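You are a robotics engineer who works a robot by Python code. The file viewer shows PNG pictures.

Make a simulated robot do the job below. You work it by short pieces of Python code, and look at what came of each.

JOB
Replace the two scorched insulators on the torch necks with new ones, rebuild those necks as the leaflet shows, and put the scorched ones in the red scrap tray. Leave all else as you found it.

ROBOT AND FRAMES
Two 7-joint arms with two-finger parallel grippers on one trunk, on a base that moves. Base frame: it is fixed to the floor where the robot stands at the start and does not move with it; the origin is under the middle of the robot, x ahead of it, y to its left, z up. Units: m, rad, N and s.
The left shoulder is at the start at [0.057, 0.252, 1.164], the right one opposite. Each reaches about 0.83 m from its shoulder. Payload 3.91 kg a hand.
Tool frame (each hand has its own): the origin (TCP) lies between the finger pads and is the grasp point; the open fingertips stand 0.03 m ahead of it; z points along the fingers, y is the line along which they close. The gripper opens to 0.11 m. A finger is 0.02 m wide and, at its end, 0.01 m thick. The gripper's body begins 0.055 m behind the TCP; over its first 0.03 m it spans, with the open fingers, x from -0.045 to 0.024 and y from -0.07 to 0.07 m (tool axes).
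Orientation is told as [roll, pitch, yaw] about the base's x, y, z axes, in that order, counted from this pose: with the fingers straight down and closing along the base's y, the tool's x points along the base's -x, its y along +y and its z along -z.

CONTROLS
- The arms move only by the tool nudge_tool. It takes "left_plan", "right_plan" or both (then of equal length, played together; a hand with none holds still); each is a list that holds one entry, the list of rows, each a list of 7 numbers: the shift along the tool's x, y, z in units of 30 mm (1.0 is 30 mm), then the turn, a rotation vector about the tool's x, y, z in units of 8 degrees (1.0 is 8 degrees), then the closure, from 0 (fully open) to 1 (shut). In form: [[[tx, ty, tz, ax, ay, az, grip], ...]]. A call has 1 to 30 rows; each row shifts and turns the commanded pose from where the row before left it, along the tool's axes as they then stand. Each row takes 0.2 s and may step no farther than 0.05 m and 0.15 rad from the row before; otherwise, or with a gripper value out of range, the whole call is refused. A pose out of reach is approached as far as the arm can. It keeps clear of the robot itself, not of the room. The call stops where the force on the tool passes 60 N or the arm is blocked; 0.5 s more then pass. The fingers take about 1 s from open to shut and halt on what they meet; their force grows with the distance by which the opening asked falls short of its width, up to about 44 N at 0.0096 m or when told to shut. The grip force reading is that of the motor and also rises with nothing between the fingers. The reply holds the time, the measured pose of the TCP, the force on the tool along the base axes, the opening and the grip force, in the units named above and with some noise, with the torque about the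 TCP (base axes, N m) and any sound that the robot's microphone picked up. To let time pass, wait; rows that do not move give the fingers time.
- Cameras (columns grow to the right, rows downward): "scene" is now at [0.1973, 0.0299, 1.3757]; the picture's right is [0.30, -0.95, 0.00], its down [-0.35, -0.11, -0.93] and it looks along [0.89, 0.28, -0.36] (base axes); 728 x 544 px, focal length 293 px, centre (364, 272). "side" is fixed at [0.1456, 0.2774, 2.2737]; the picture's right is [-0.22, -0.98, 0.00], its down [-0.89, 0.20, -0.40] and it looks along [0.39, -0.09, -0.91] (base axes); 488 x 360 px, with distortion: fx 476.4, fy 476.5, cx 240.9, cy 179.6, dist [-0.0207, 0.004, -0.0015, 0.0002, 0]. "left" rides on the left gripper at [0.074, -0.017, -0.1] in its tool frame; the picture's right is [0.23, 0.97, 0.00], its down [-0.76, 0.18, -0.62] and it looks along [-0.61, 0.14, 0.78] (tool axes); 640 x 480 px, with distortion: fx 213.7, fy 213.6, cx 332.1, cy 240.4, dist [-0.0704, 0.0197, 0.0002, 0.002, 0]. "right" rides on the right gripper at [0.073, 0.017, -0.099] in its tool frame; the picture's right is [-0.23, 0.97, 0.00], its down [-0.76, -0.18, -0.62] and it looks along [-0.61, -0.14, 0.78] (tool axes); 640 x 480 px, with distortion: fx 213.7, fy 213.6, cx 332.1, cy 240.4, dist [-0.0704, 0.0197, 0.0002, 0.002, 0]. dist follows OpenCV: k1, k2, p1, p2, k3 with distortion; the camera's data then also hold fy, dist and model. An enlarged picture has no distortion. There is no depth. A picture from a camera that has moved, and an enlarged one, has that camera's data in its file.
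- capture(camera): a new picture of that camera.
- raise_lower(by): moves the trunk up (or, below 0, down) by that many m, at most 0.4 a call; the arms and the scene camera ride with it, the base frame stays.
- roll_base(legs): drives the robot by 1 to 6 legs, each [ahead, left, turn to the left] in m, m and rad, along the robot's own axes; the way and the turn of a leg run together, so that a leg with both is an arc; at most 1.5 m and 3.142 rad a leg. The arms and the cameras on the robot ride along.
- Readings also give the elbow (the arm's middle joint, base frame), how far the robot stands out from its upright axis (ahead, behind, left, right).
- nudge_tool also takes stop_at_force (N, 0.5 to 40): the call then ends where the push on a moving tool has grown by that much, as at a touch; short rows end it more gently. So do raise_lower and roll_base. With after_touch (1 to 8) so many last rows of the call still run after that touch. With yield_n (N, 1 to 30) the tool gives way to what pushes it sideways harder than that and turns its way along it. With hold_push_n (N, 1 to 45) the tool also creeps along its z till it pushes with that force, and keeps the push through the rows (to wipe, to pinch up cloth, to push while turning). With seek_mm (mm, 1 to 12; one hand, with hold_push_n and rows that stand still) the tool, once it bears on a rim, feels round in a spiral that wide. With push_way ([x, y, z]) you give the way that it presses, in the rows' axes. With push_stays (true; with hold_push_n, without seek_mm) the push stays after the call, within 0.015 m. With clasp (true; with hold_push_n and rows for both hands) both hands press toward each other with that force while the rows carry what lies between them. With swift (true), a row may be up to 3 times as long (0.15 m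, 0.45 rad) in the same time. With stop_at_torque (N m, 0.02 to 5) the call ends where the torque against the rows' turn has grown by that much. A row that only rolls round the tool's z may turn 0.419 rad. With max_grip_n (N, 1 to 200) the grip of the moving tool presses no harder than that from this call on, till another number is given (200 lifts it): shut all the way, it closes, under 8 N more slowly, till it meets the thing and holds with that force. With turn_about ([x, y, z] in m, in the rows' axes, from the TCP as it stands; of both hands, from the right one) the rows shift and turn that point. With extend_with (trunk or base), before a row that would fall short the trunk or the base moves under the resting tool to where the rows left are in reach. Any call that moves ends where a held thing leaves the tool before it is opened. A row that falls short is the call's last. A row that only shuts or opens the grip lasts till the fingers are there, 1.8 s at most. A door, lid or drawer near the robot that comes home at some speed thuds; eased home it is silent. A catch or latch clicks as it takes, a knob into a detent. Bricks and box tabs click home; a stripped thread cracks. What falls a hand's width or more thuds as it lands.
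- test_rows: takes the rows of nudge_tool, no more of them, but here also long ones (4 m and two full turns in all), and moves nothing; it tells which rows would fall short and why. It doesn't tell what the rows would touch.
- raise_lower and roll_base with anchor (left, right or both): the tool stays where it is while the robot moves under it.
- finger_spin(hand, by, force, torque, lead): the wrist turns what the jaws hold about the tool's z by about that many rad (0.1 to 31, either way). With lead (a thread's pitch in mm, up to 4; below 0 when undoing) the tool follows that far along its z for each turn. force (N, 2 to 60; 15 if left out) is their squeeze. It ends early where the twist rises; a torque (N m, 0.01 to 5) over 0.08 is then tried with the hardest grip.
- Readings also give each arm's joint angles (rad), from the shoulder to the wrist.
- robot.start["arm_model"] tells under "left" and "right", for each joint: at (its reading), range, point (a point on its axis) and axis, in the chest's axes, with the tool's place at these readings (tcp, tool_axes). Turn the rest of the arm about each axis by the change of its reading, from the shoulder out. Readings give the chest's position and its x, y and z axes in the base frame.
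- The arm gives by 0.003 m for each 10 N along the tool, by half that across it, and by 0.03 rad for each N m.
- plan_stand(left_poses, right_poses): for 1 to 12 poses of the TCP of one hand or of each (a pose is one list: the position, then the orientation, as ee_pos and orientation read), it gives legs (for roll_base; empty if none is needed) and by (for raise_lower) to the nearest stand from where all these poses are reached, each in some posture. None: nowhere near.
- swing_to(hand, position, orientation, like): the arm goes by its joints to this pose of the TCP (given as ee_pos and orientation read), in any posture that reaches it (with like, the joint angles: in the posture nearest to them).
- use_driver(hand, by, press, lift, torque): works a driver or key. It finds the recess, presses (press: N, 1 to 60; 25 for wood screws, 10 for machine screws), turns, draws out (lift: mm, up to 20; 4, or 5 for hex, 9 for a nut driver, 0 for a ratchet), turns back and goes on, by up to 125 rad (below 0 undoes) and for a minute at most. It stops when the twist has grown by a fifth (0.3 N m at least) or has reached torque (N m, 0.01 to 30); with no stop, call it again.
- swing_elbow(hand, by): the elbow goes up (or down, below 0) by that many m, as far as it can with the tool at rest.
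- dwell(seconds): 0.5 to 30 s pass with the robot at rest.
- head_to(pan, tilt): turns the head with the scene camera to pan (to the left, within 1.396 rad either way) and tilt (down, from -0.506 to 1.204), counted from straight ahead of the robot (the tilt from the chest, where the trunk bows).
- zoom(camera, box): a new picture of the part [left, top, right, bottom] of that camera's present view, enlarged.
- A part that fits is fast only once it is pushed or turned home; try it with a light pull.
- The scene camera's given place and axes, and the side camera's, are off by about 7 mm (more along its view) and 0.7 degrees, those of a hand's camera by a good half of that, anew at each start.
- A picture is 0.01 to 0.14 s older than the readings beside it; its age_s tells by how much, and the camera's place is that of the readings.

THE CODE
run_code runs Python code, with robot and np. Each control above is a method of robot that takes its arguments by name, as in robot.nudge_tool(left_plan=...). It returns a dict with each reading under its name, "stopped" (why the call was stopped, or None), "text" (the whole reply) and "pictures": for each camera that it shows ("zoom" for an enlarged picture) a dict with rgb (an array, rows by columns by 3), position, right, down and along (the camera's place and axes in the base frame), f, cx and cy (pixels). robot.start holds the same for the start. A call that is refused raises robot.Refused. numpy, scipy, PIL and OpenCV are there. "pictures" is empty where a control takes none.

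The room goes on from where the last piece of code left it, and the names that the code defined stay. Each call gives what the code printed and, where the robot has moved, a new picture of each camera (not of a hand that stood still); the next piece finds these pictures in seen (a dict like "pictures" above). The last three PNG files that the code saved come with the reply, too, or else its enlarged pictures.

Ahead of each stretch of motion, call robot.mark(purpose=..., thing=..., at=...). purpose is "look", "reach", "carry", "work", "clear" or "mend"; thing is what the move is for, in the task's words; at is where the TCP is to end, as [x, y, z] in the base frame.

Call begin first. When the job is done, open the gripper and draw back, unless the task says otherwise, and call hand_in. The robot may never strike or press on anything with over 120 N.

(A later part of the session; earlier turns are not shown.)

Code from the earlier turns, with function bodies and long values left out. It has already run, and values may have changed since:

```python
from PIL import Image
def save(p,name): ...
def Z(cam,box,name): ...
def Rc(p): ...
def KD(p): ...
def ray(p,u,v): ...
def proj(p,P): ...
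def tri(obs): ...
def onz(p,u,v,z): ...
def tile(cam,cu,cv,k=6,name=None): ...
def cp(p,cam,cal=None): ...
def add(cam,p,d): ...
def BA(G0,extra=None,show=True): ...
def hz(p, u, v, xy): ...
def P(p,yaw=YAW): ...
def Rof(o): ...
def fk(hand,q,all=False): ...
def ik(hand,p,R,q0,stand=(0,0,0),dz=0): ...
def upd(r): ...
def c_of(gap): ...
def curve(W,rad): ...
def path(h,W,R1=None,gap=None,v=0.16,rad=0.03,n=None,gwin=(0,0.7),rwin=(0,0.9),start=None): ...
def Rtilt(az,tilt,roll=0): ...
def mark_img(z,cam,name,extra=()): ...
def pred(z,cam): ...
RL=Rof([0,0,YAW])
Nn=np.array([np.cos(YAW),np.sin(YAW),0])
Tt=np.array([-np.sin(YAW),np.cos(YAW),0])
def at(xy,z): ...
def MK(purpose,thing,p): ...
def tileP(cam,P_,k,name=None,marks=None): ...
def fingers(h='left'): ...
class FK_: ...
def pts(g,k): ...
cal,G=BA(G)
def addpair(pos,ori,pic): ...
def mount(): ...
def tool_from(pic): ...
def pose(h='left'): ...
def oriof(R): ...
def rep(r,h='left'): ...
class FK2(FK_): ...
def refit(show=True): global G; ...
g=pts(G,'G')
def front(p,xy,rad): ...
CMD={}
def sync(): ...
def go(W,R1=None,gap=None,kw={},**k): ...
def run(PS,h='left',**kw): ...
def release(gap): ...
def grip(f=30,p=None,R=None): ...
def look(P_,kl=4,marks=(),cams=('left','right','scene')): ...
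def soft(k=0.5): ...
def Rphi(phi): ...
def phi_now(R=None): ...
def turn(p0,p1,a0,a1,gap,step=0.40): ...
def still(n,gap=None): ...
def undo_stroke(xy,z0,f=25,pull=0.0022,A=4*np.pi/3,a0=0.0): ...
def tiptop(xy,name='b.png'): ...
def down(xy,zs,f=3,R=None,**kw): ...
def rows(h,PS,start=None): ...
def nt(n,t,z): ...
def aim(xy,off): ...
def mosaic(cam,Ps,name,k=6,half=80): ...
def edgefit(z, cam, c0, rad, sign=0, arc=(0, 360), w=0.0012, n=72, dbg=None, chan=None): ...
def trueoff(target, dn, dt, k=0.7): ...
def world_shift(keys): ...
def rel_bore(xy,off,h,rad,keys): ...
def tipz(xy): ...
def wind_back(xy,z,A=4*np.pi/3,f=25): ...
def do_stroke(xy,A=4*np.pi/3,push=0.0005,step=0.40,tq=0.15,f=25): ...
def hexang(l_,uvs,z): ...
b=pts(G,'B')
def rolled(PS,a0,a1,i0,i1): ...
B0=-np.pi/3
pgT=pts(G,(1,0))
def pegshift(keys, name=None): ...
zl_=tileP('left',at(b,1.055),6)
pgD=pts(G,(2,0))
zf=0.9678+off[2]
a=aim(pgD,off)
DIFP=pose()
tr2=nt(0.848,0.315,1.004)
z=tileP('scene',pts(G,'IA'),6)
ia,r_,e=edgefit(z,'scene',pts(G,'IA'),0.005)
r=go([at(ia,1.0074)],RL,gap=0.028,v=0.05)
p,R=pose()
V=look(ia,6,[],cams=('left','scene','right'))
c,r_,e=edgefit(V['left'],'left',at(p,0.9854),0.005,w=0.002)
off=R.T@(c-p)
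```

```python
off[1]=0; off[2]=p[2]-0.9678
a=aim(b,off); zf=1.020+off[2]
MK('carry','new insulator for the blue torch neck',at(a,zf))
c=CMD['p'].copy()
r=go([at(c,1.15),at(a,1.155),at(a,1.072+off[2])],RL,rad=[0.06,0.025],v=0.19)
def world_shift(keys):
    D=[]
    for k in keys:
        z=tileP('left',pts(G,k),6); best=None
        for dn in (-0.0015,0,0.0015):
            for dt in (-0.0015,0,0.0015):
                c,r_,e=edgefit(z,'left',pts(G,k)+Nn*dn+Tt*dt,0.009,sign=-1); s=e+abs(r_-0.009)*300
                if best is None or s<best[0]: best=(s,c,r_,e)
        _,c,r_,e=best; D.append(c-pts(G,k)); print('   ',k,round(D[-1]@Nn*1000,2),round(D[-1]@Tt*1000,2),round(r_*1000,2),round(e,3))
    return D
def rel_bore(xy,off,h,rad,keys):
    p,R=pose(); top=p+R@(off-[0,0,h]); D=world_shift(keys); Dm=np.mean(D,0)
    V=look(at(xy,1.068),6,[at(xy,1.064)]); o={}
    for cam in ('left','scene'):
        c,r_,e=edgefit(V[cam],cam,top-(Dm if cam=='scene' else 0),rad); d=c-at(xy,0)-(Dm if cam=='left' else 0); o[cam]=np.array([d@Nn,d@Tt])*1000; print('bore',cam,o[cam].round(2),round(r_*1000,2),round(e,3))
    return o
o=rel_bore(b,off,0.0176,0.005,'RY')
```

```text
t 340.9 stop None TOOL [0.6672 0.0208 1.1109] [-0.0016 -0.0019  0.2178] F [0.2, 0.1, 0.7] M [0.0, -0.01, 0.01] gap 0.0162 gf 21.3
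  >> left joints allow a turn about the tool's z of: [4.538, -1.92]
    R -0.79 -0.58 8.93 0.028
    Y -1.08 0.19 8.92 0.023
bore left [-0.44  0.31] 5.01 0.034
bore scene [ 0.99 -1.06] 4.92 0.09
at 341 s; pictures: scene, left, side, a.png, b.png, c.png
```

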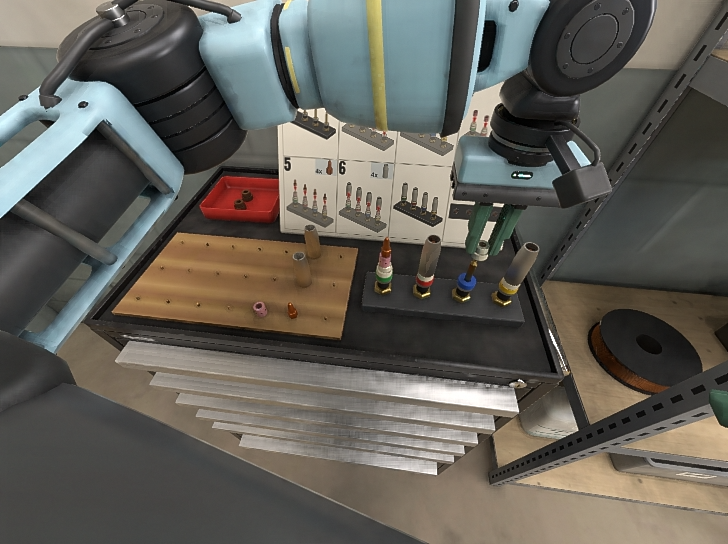

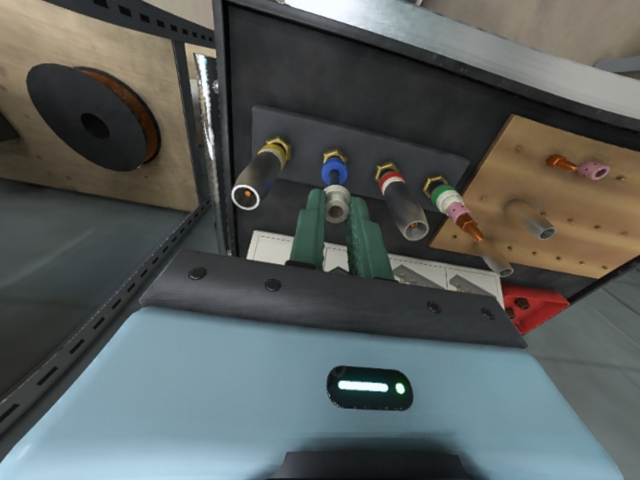

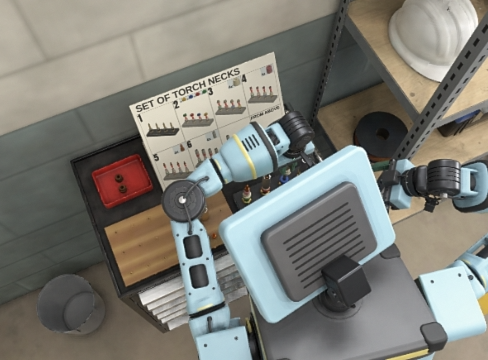

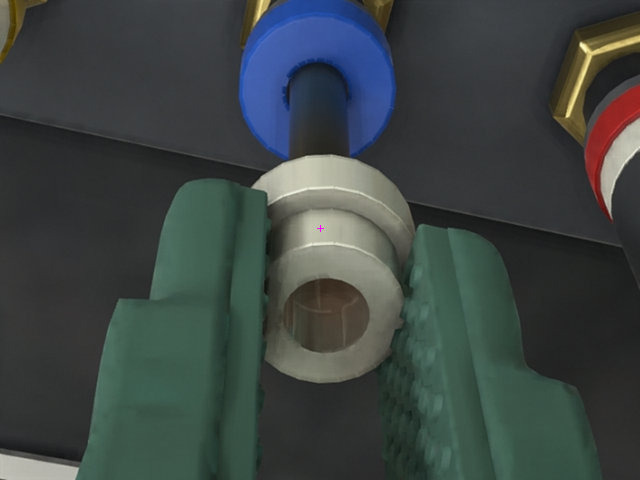

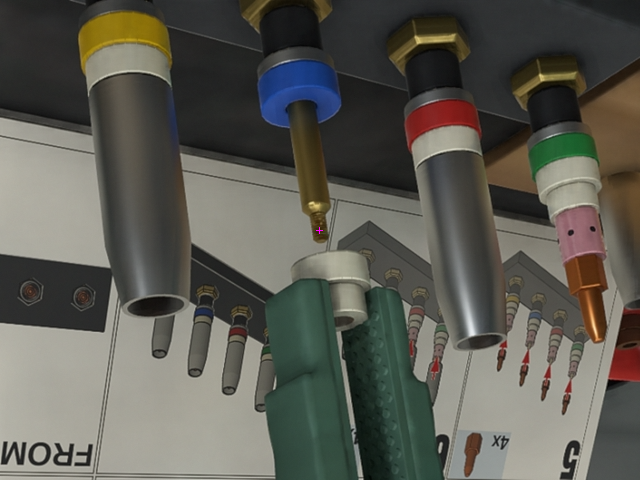

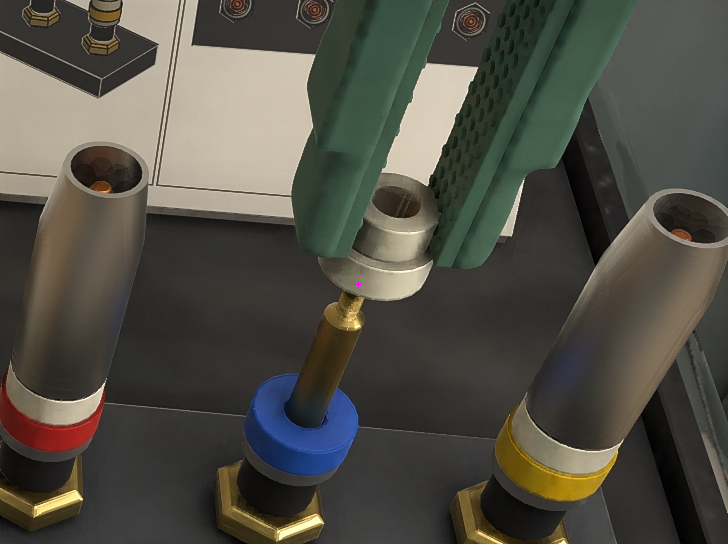

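```python
z=tileP('right',at(b,1.068),6); print(pred(z,'right'),z['position']); q=cp(z,'right')
print(proj(q,[at(b,1.02),at(b,1.055),at(b,1.064),at(g,1.02),at(g,1.055),at(g,1.0865)]))
mark_img(z,'right','a.png',[at(k,h) for k in (b,g) for h in (1.011,1.02,1.0375,1.055,1.064,1.0865)]+[pts(G,'R'),pts(G,'Y')])
im=Image.open('a.png').crop((230,30,640,380)).resize((1230,1050),Image.BICUBIC); im.save('a.png')
```

```text
{(0, 2): (554.0, 165.6), (1, 2): (625.8, 183.5), 'G': (603.5, 350.3), 'R': (480.5, 335.5), 'B': (332.5, 317.7), 'Y': (151.0, 295.9)} [ 0.4564 -0.2489  1.2112]
[[300.151   95.8066]
 [315.6475 202.2195]
 [319.7296 230.2506]
 [567.6599 163.5693]
 [584.8918 253.398 ]
 [600.8821 336.7547]]
at 341 s; pictures: a.png
```

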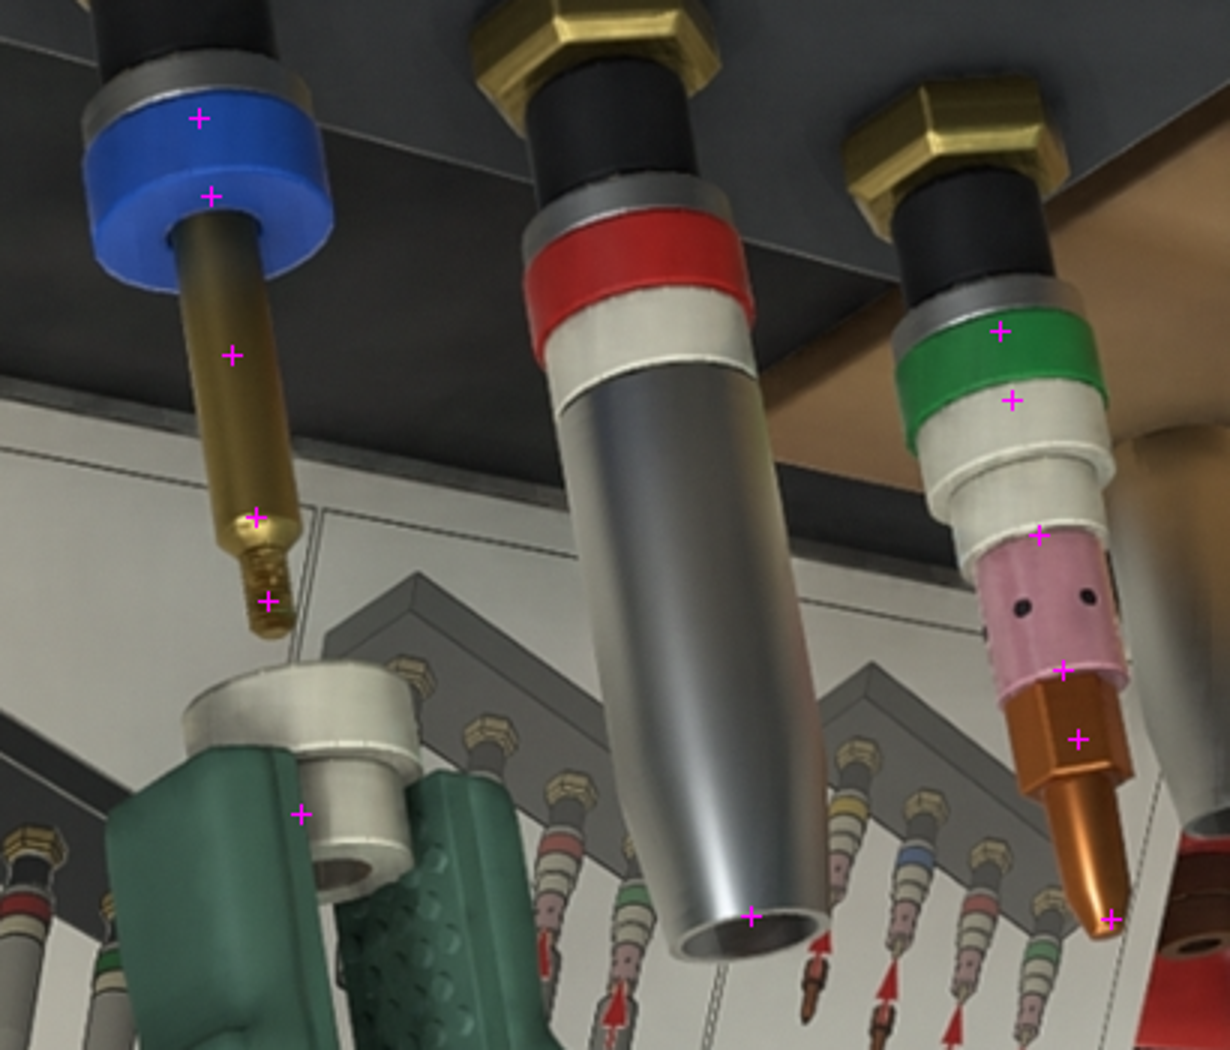

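```python
trueoff(a,-1.1,0.5,0.9)
r=down(a,[zf+d for d in (0.048,0.044,0.039,0.034,0.029,0.02,0.01,0.004,0.0015,0,-0.0015,-0.003,-0.0045)],f=9); p,R=pose(); print(p[2]-zf)
V=look(at(b,1.035),5,[])
```

```text
t 344.1 stop None TOOL [0.669  0.0208 1.0593] [-0.0021 -0.0041  0.218 ] F [1.6, 1.4, 7.0] M [0.08, 0.0, -0.04] gap 0.0162 gf 21.1
  >> left joints allow a turn about the tool's z of: [4.538, -1.92]
-0.0009301149177980417
at 344 s; pictures: scene, left, side, a.png, b.png, c.png
```

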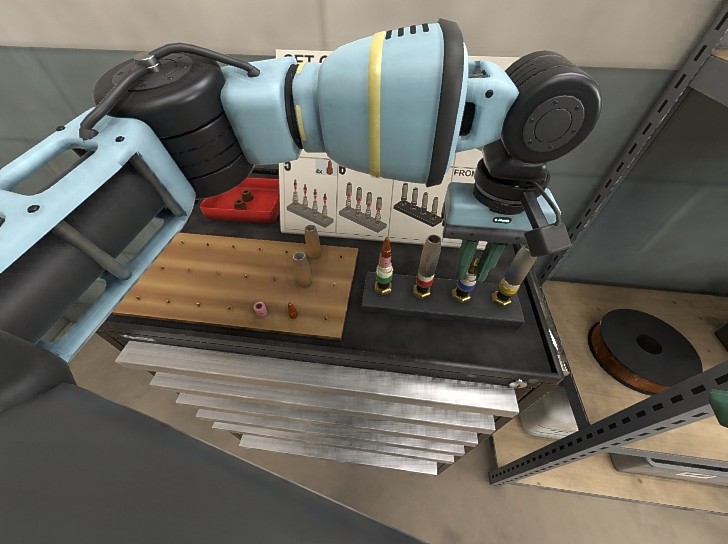

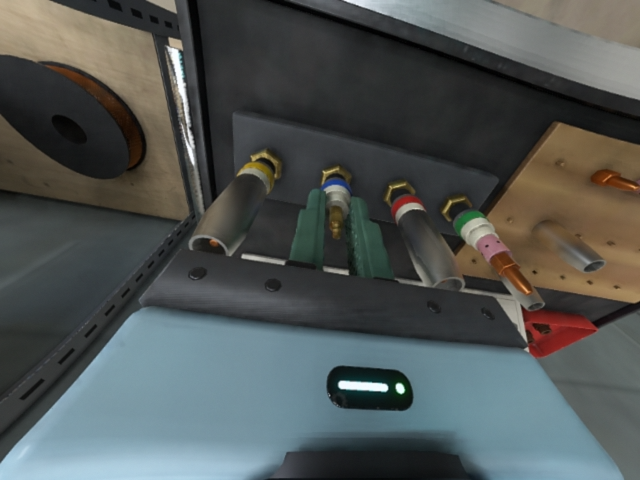

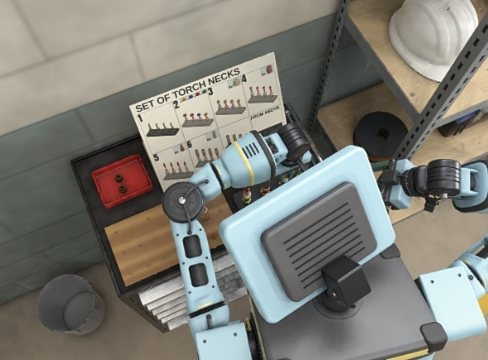

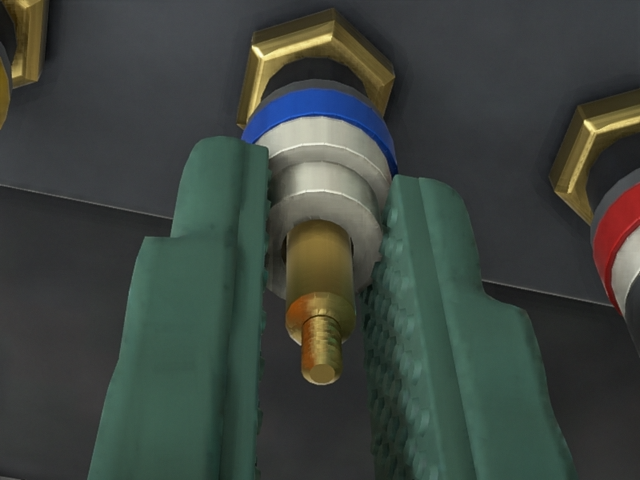

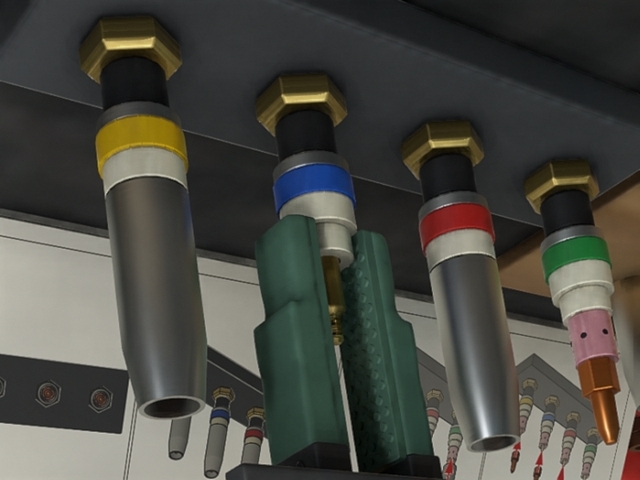

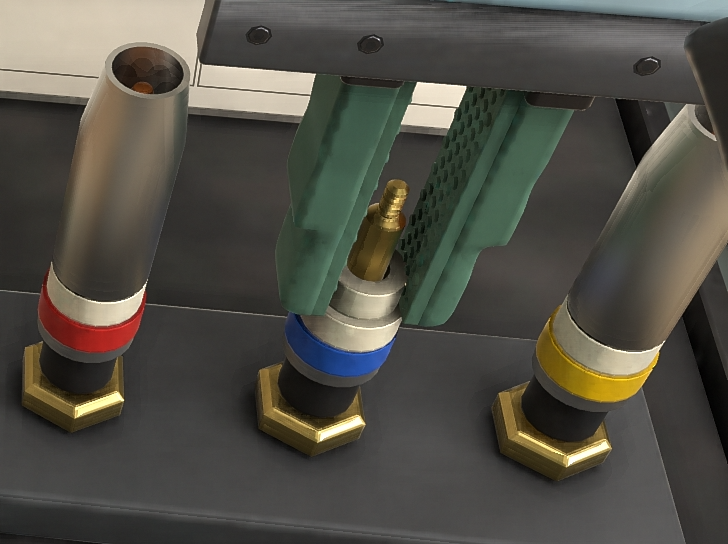

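```python
CMD['p'][2]=1.0575
zd=tileP('scene',at(pgD,0.985),6); dpos,r_,e=edgefit(zd,'scene',at(DIFP[0]+Nn*0.001,0.9853),0.005,w=0.0018,dbg='c.png'); print(dpos,r_,e,dpos-pgD)
assert np.linalg.norm((dpos-pgD)[:2])<0.004 and e<0.15
MK('clear','new insulator on the blue torch neck',at(b,1.13))
r=run([(at(CMD['p'],1.0595),RL,0.0),(at(CMD['p'],1.0595),RL,0.031)])
MK('reach','gas diffuser of the blue torch neck',at(dpos,1.003))
c=CMD['p'].copy()
r=go([at(c,1.148),at(dpos,1.135),at(dpos,1.0035)],RL,gap=0.031,rad=[0.022,0.05],v=0.17); soft(0.3)
zl_=tileP('left',dpos,6); c,r_,e=edgefit(zl_,'left',dpos,0.005,w=0.002,dbg='a.png'); p,R=pose(); print(R.T@(c-p),r_,e)
z=tileP('scene',dpos,6,'b.png')
```

```text
[0.5466 0.3005 0.9853] 0.004898682513506584 0.09078212605505201 [-0.0008 -0.0013  0.0129]
t 344.8 stop None TOOL [0.6699 0.0212 1.0577] [-0.0006 -0.0045  0.2162] F [0.5, -0.2, -0.1] M [0.01, -0.01, 0.01] gap 0.0314 gf 0.1
  >> left joints allow a turn about the tool's z of: [4.538, -1.92]
t 349.4 stop None TOOL [0.5466 0.2997 1.0015] [-0.0051 -0.0004  0.2172] F [1.0, 0.1, 0.0] M [-0.02, 0.01, 0.01] gap 0.0314 gf 0.0
  >> left joints allow a turn about the tool's z of: [4.363, -1.571]
[-0.0001  0.0002  0.0162] 0.0050041219706125585 0.025717063734852653
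at 349 s; pictures: scene, left, side, c.png, a.png, b.png
```

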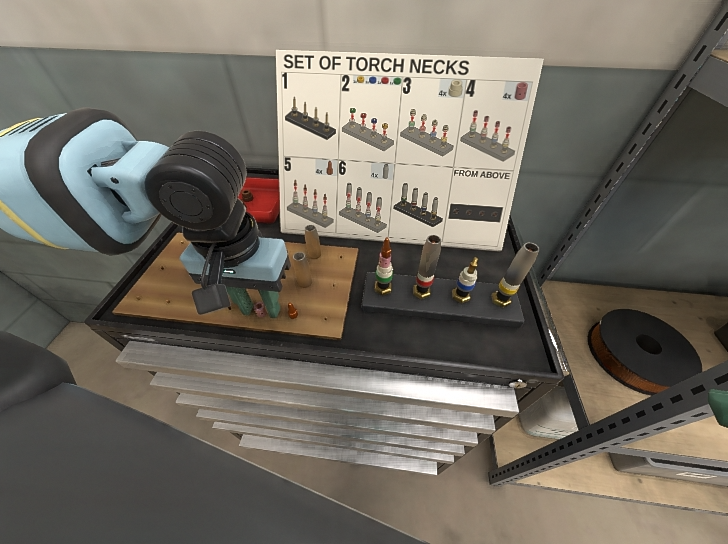

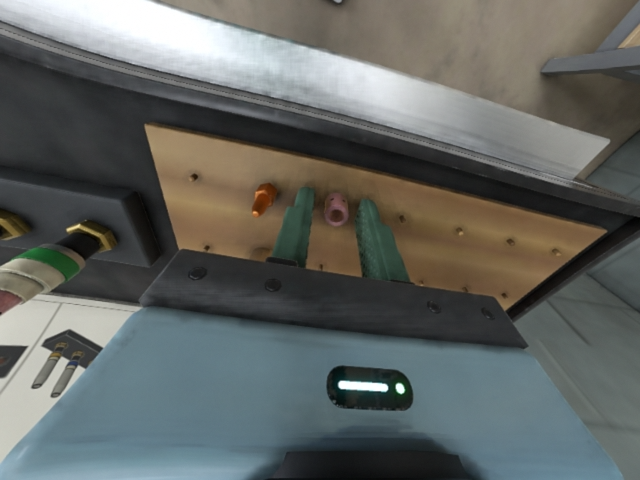

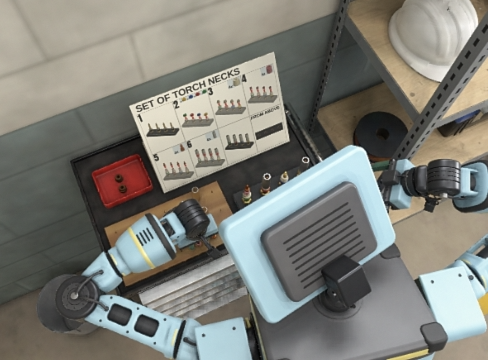

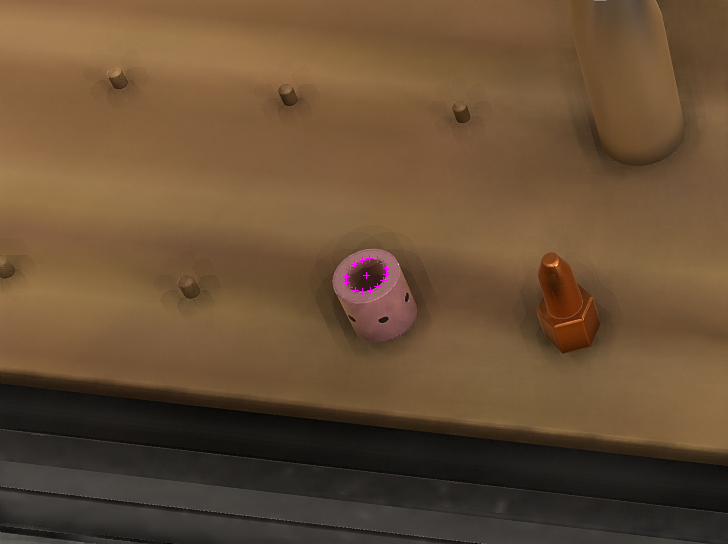

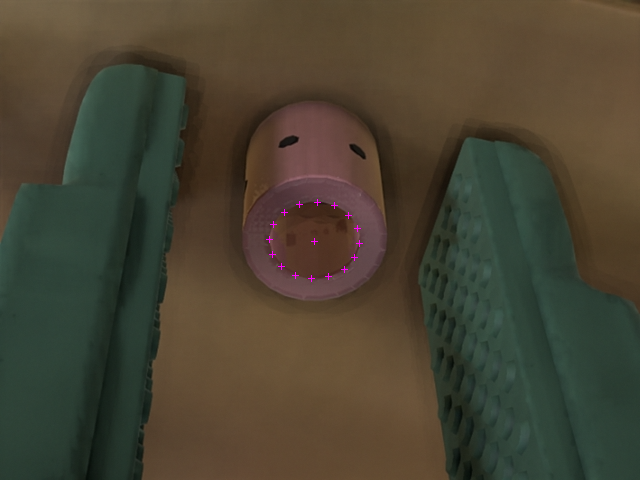

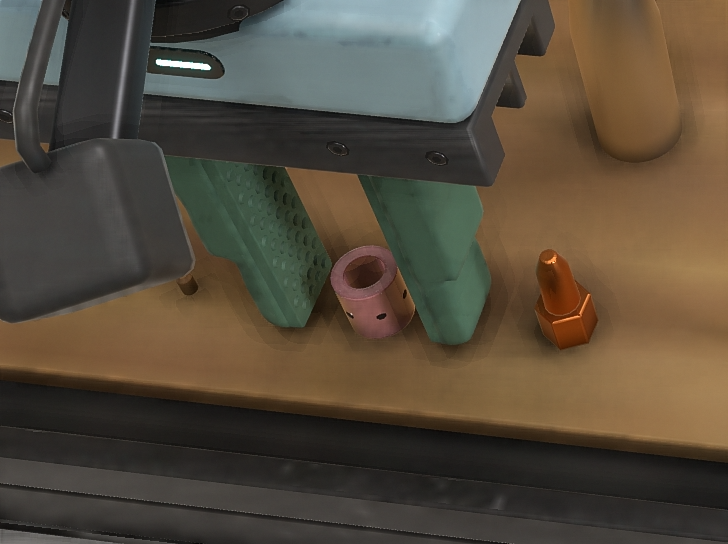

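```python
r=grip(f=12); p,R=pose()
zl_=tileP('left',dpos,6); c,r_,e=edgefit(zl_,'left',at(p,0.9853),0.005,w=0.002); off=R.T@(c-p); print(off,r_,e); assert e<0.12; off[1]=0; off[2]=p[2]-0.9678
a=aim(b,off); zf=1.0375+off[2]
MK('carry','gas diffuser of the blue torch neck',at(a,zf))
c=CMD['p'].copy()
r=go([at(c,1.135),at(a,1.155),at(a,1.073+off[2])],RL,rad=[0.06,0.025],v=0.18)
o=rel_bore(b,off,0.0175,0.005,'RY')
```

```text
t 350.7 stop None TOOL [0.5466 0.2996 1.0014] [-0.0052 -0.0006  0.2172] F [0.1, 0.0, 0.4] M [-0.03, 0.0, 0.04] gap 0.0154 gf 9.0
  >> left joints allow a turn about the tool's z of: [4.363, -1.571]
[-0.0002 -0.0002  0.0161] 0.00501804326661958 0.048046007482283826
t 354.6 stop None TOOL [0.6678 0.0209 1.1049] [-0.0013  0.0019  0.2167] F [0.4, -0.2, -0.8] M [-0.01, 0.02, 0.02] gap 0.0154 gf 8.8
  >> left joints allow a turn about the tool's z of: [4.538, -1.92]
    R -1.2 -1.28 8.88 0.03
    Y -1.56 0.11 8.88 0.019
bore left [-0.15  0.44] 4.98 0.031
bore scene [ 1.16 -0.83] 4.91 0.09
at 355 s; pictures: scene, left, side, a.png, b.png, c.png
```

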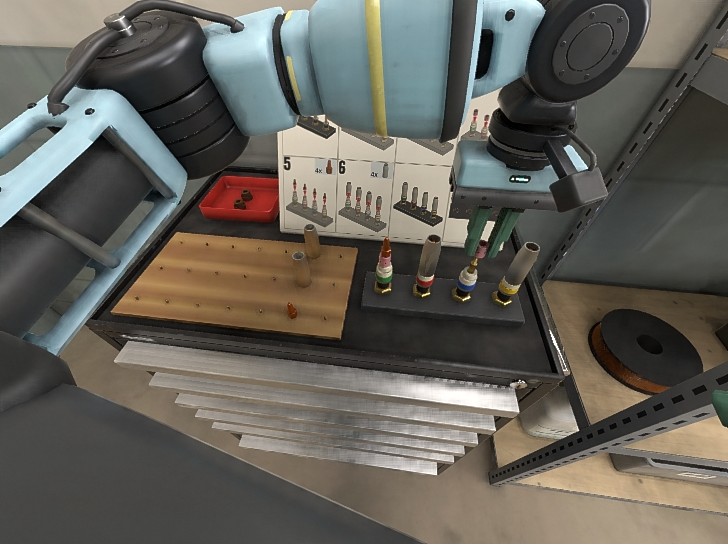

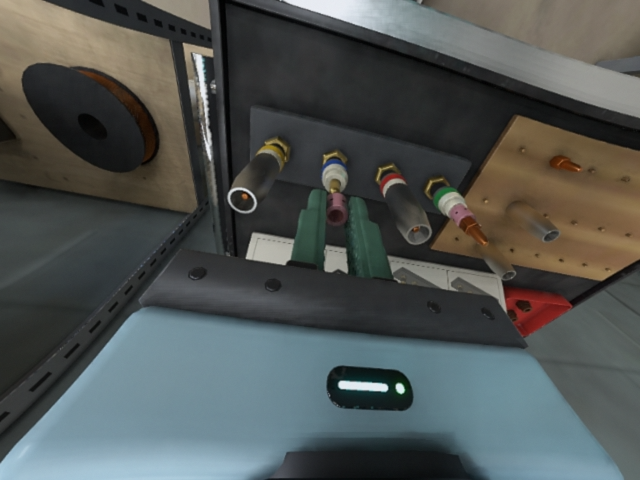

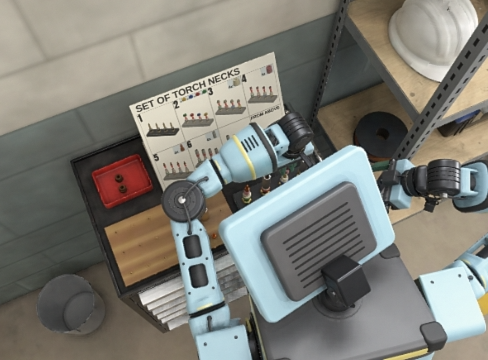

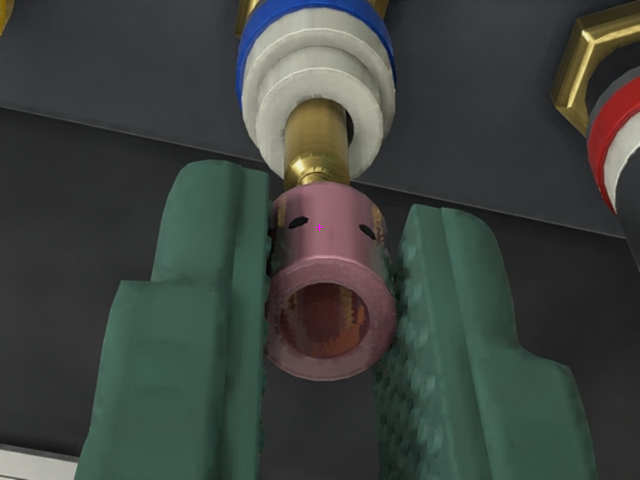

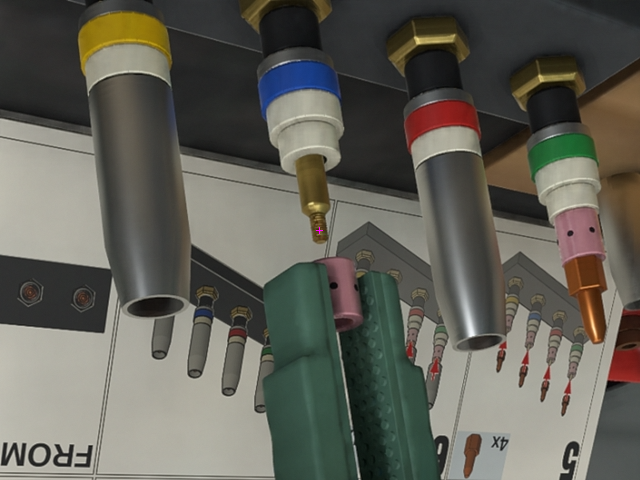

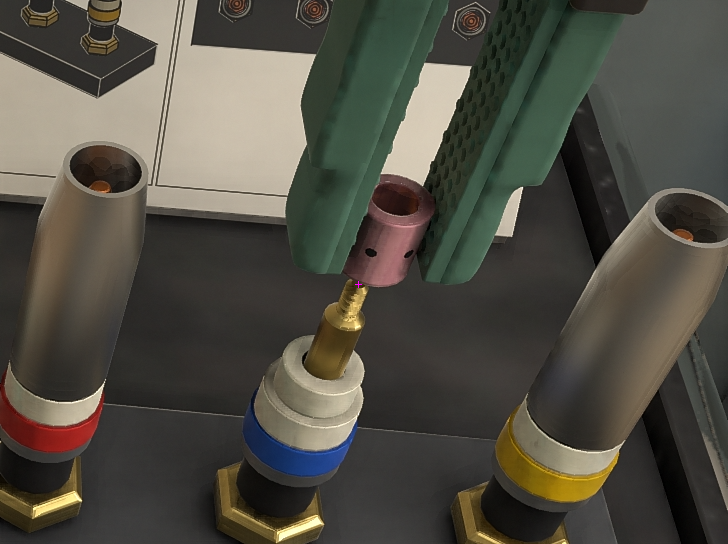

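```python
trueoff(a,-0.8,0.5,0.9)
r=down(a,[zf+d for d in (0.032,0.028,0.024,0.019,0.014,0.007,0.003,0.001,-0.0005,-0.002,-0.0035,-0.005)],f=6); p,R=pose(); print(p[2]-zf)
V=look(at(b,1.045),5,[])
```

```text
t 356.4 stop stopped in row 6 (left hand): the force on the tool changed by as much as was asked; the commanded pose now lies on the row's line, as far along as the tool got TOOL [0.6708 0.022  1.0847] [-0.0029  0.0022  0.2175] F [-0.5, -0.1, 0.3] M [-0.01, 0.02, -0.01] gap 0.0154 gf 9.5
  >> left joints allow a turn about the tool's z of: [4.538, -1.92]
  >> stopped in row 6 (left hand): the force on the tool changed by as much as was asked; the commanded pose now lies on the row's line, as far along as the tool got
0.013534640275932208
at 356 s; pictures: scene, left, side, a.png, b.png, c.png
```

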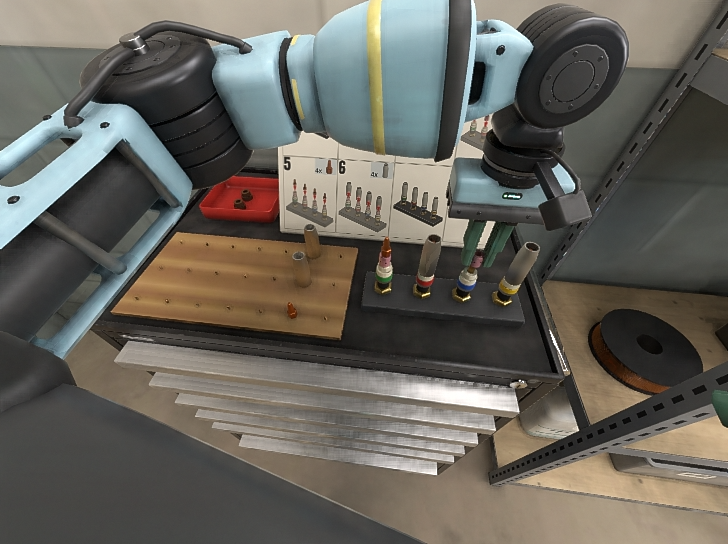

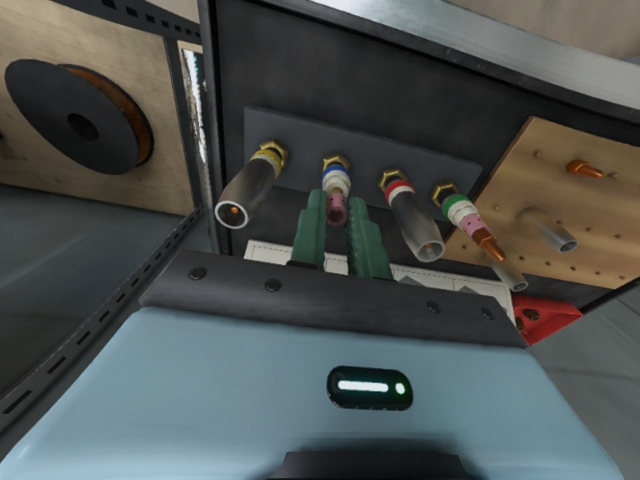

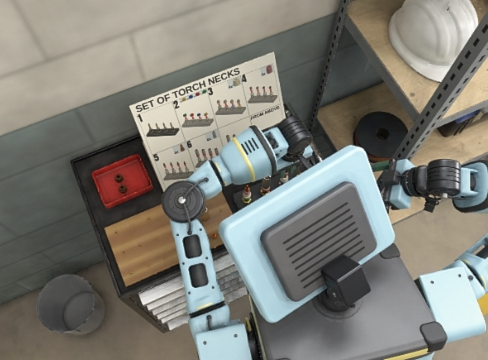

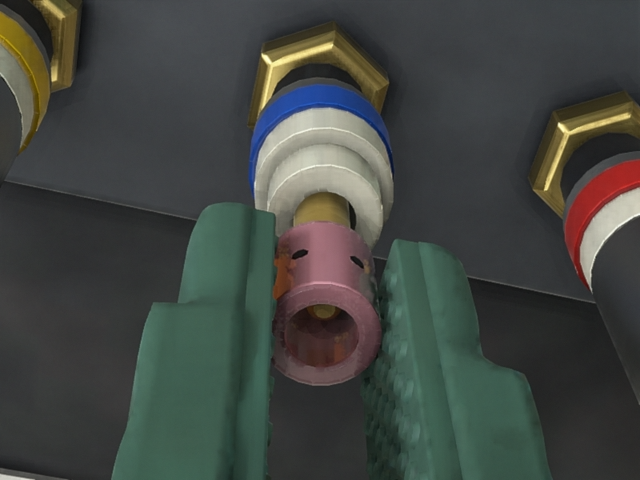

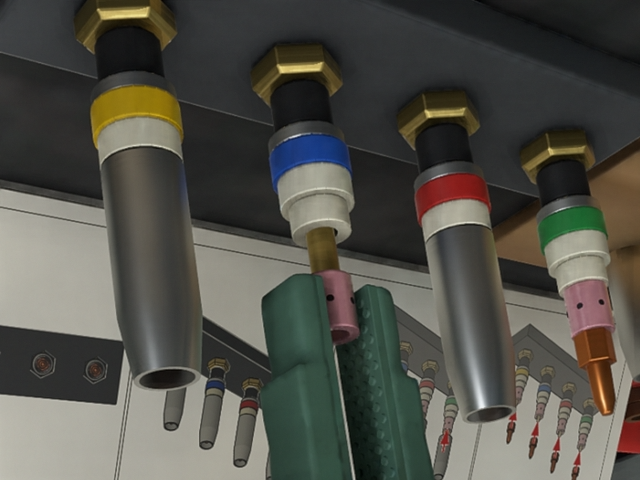

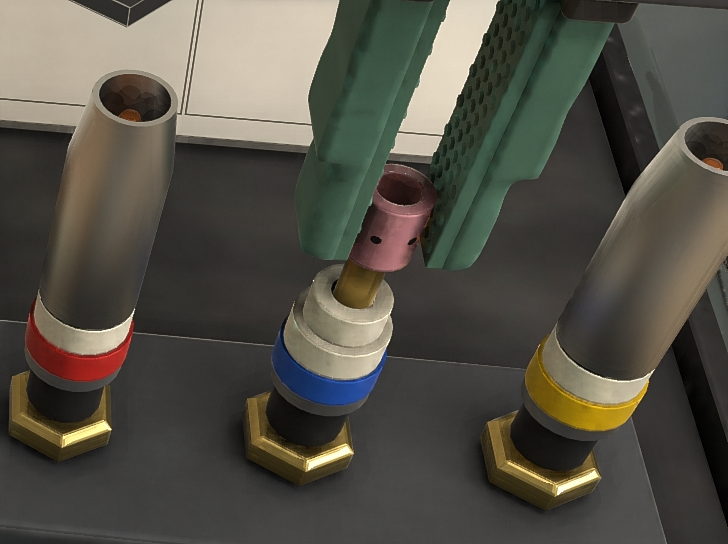

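```python
trueoff(a,-0.3,-0.6,1.0)
r=down(a,[zf+d for d in (0.0135,0.012,0.010,0.007,0.004,0.002,0.0005,-0.001,-0.0025,-0.004,-0.0055)],f=7); p,R=pose(); print(p[2]-zf)
V=look(at(b,1.045),5,[])
```

```text
t 359.4 stop stopped in row 11 (left hand): the force on the tool changed by as much as was asked; the commanded pose now lies on the row's line, as far along as the tool got TOOL [0.6708 0.0219 1.0707] [-0.0015  0.0002  0.2178] F [-1.3, 0.5, 0.8] M [0.0, -0.01, -0.04] gap 0.0154 gf 8.2
  >> left joints allow a turn about the tool's z of: [4.538, -1.396]
  >> stopped in row 11 (left hand): the force on the tool changed by as much as was asked; the commanded pose now lies on the row's line, as far along as the tool got
-0.0003958428187278429
at 359 s; pictures: scene, left, side, a.png, b.png, c.png
```

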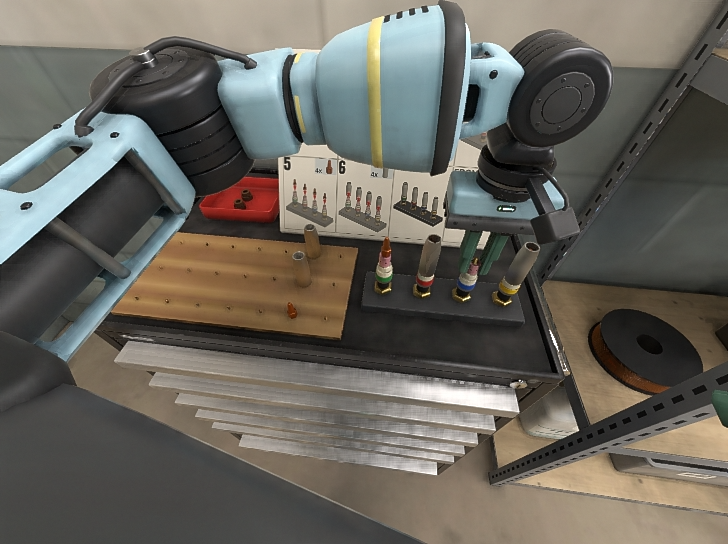

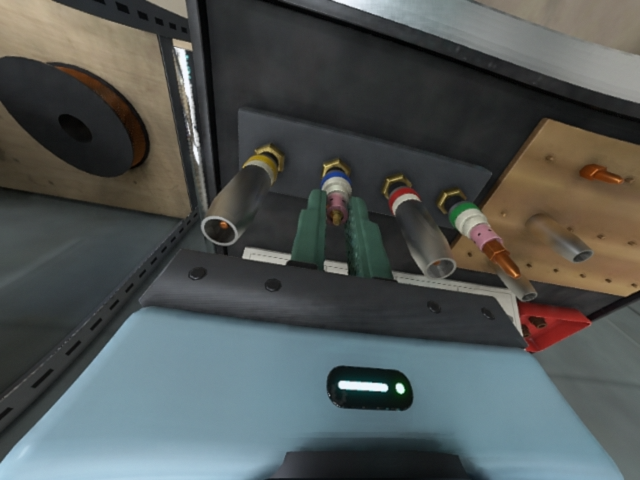

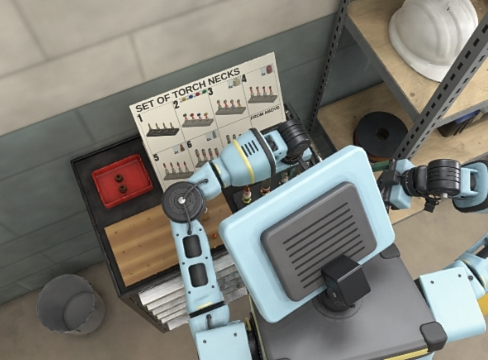

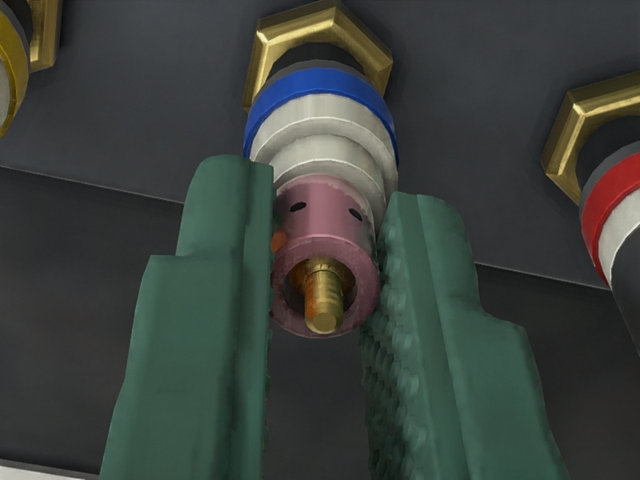

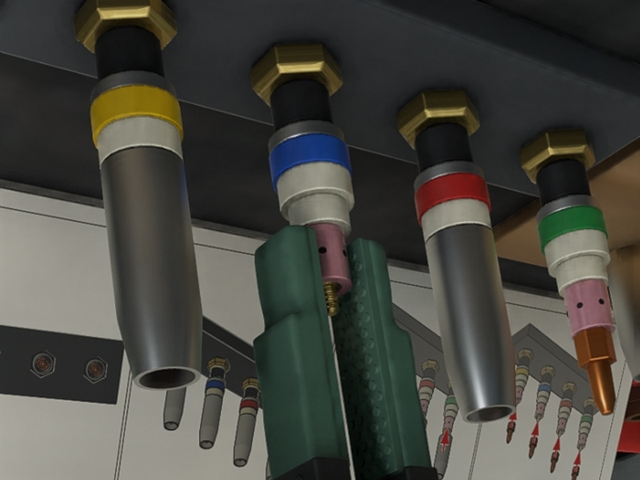

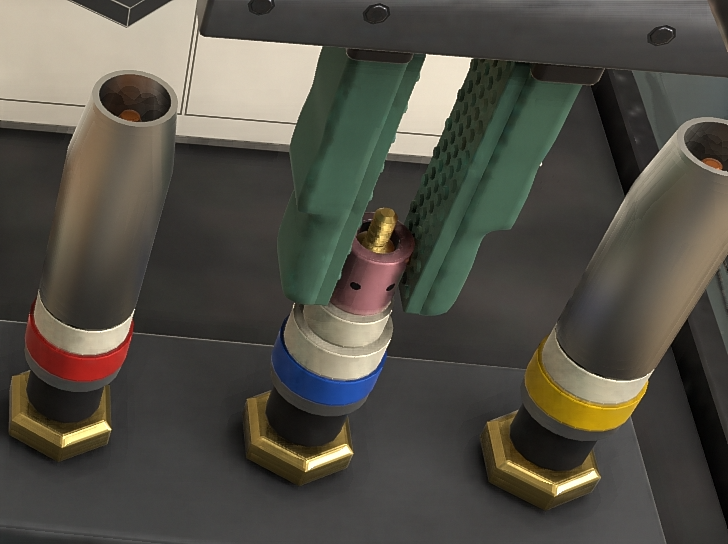

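```python
zt_=tileP('scene',at(pgT,0.98),6); tp,r_,e=edgefit(zt_,'scene',at(pgT,0.9990),0.002,w=0.001); print(tp,r_,e,tp-pgT)
Image.fromarray(zt_['rgb'][200:340,300:440].astype(np.uint8)).resize((840,840),Image.BICUBIC).save('a.png')
```

```text
[0.5583 0.2528 0.999 ] 0.0021044785279175932 0.09663283509701706 [ 0.0001 -0.0001  0.0266]
at 359 s; pictures: a.png
```

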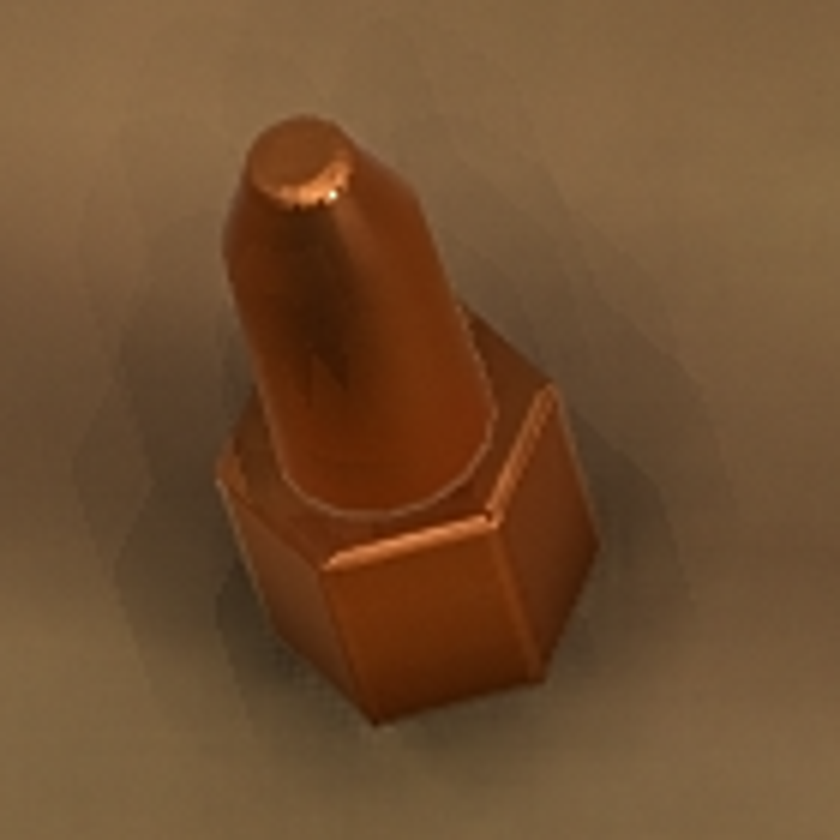

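```python
s_=cp(zt_,'scene'); f6=lambda u,v:(300+u/6,200+v/6)
angs=[hexang(s_,[f6(376,726),f6(544,682)],0.9678)[0],hexang(s_,[f6(544,682),f6(600,545)],0.9678)[0],hexang(s_,[f6(216,478),f6(323,573)],0.9788)[0],hexang(s_,[f6(323,573),f6(495,525)],0.9788)[0]]; print(angs)
dy=(np.mean(angs)+30)%60-30; phT=-np.radians(dy); print(dy)
MK('clear','gas diffuser on the blue torch neck',at(b,1.13))
r=release(0.030)
MK('reach','contact tip of the blue torch neck',at(tp,1.0))
c=CMD['p'].copy()
r=go([at(c,1.148),at(tp,1.13),at(tp,1.0008)],Rphi(phT),gap=0.026,gwin=(0.3,0.8),rwin=(0.2,0.9),rad=[0.022,0.05],v=0.17); p,R=pose()
V=look(at(tp,0.985),6,fingers()[-2:-1],cams=('left','scene'))
top,r_,e=edgefit(V['left'],'left',at(tp,0.999),0.0021,w=0.001); print(R.T@(top-p),r_,e)
```

```text
[np.float64(55.00592171035264), np.float64(56.03440479760593), np.float64(55.3730280581909), np.float64(56.388898536716574)]
-4.299436724283495
t 359.9 stop None TOOL [0.6705 0.0213 1.0701] [-0.0021 -0.0007  0.2182] F [0.0, -0.4, 0.3] M [0.03, 0.02, -0.03] gap 0.0304 gf 0.2
  >> left joints allow a turn about the tool's z of: [4.538, -1.396]
t 364.1 stop None TOOL [0.5597 0.2545 0.9986] [ 0.0001 -0.0031  0.1454] F [0.5, 0.1, -0.3] M [-0.02, 0.0, 0.03] gap 0.0276 gf 0.1
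  >> left joints allow a turn about the tool's z of: [4.363, -1.396]
[ 0.0015 -0.0005 -0.0004] 0.0019767899064556276 0.03076602543656561
at 364 s; pictures: scene, left, side, a.png, b.png
```

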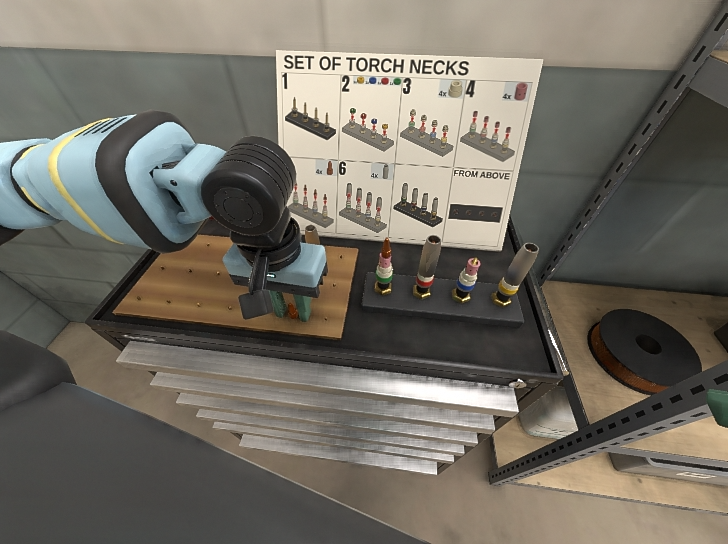

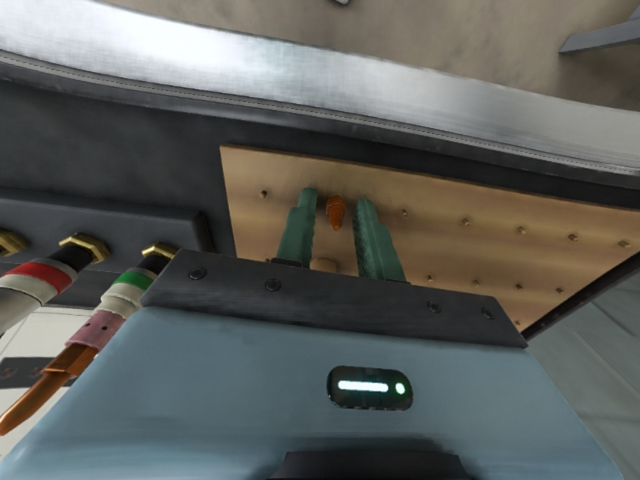

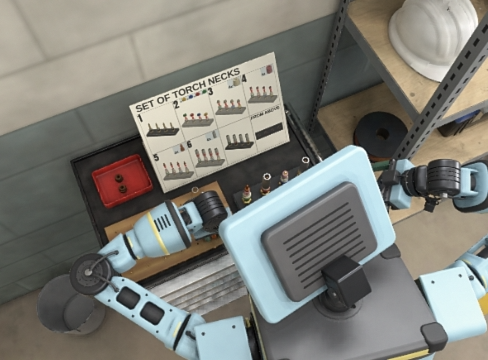

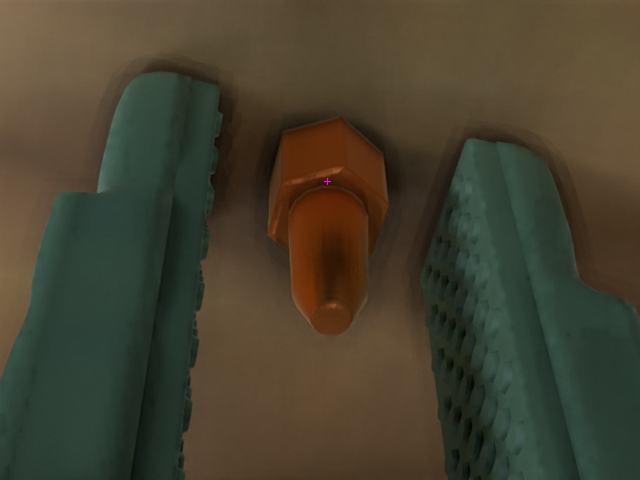

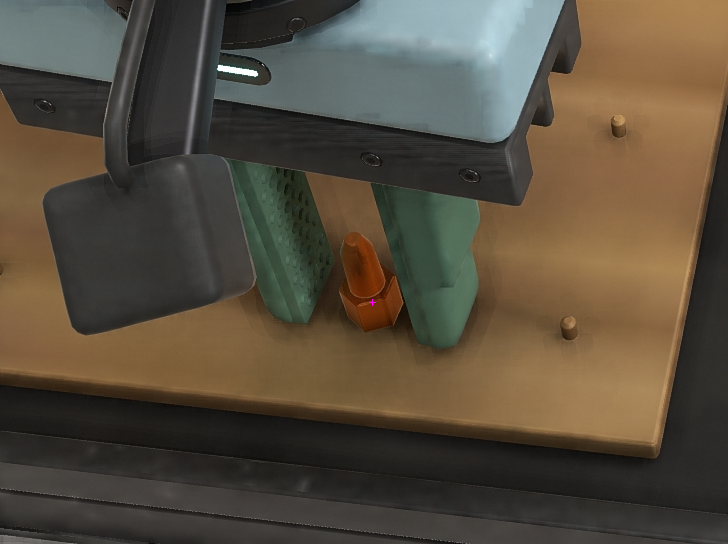

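```python
trueoff(tp,1.2,0.5,1.0); CMD['p'][2]=0.9995
r=grip(f=25,p=at(tp,1.0003)); p,R=pose()
zh=tile('left',337,212,6)
top,r_,e=edgefit(zh,'left',p+R@[0,0,p[2]-0.999],0.0021,w=0.0012,dbg='c.png'); off=R.T@(top-p); print(off,r_,e); off[1]=0; off[2]=p[2]-0.9678
RB0=Rphi(B0); a=at(b,0)-at(RB0@np.array([off[0],0,0]),0)
MK('carry','contact tip of the blue torch neck',at(a,1.059+off[2]))
c=CMD['p'].copy()
r=go([at(c,1.135),at(a,1.15),at(a,1.069+off[2])],RB0,rad=[0.06,0.022],v=0.17,rwin=(0.15,0.85))
D=world_shift('Y'); p,R=pose(); print('rep err',(p-a)@Nn,(p-a)@Tt)
V=look(at(b,1.068),6,[],cams=('left','right'))
```

```text
t 365.4 stop None TOOL [0.5587 0.2529 1.0003] [ 0.0014 -0.0009  0.144 ] F [-0.1, 0.0, -0.4] M [0.02, 0.03, -0.04] gap 0.0127 gf 25.6
  >> left joints allow a turn about the tool's z of: [4.363, -1.396]
[ 0.0006 -0.0006  0.0013] 0.0020129022226959893 0.04920416749149069
t 369.4 stop None TOOL [0.6677 0.0224 1.101 ] [-0.0013 -0.0038  1.2659] F [0.1, 0.5, -0.3] M [0.03, 0.01, 0.01] gap 0.0127 gf 25.6
  >> left joints allow a turn about the tool's z of: [5.585, -0.873]
    Y -1.08 0.05 8.89 0.015
rep err -0.0017914839839050084 0.0009027075029573559
at 369 s; pictures: scene, left, side, c.png, a.png, b.png
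```

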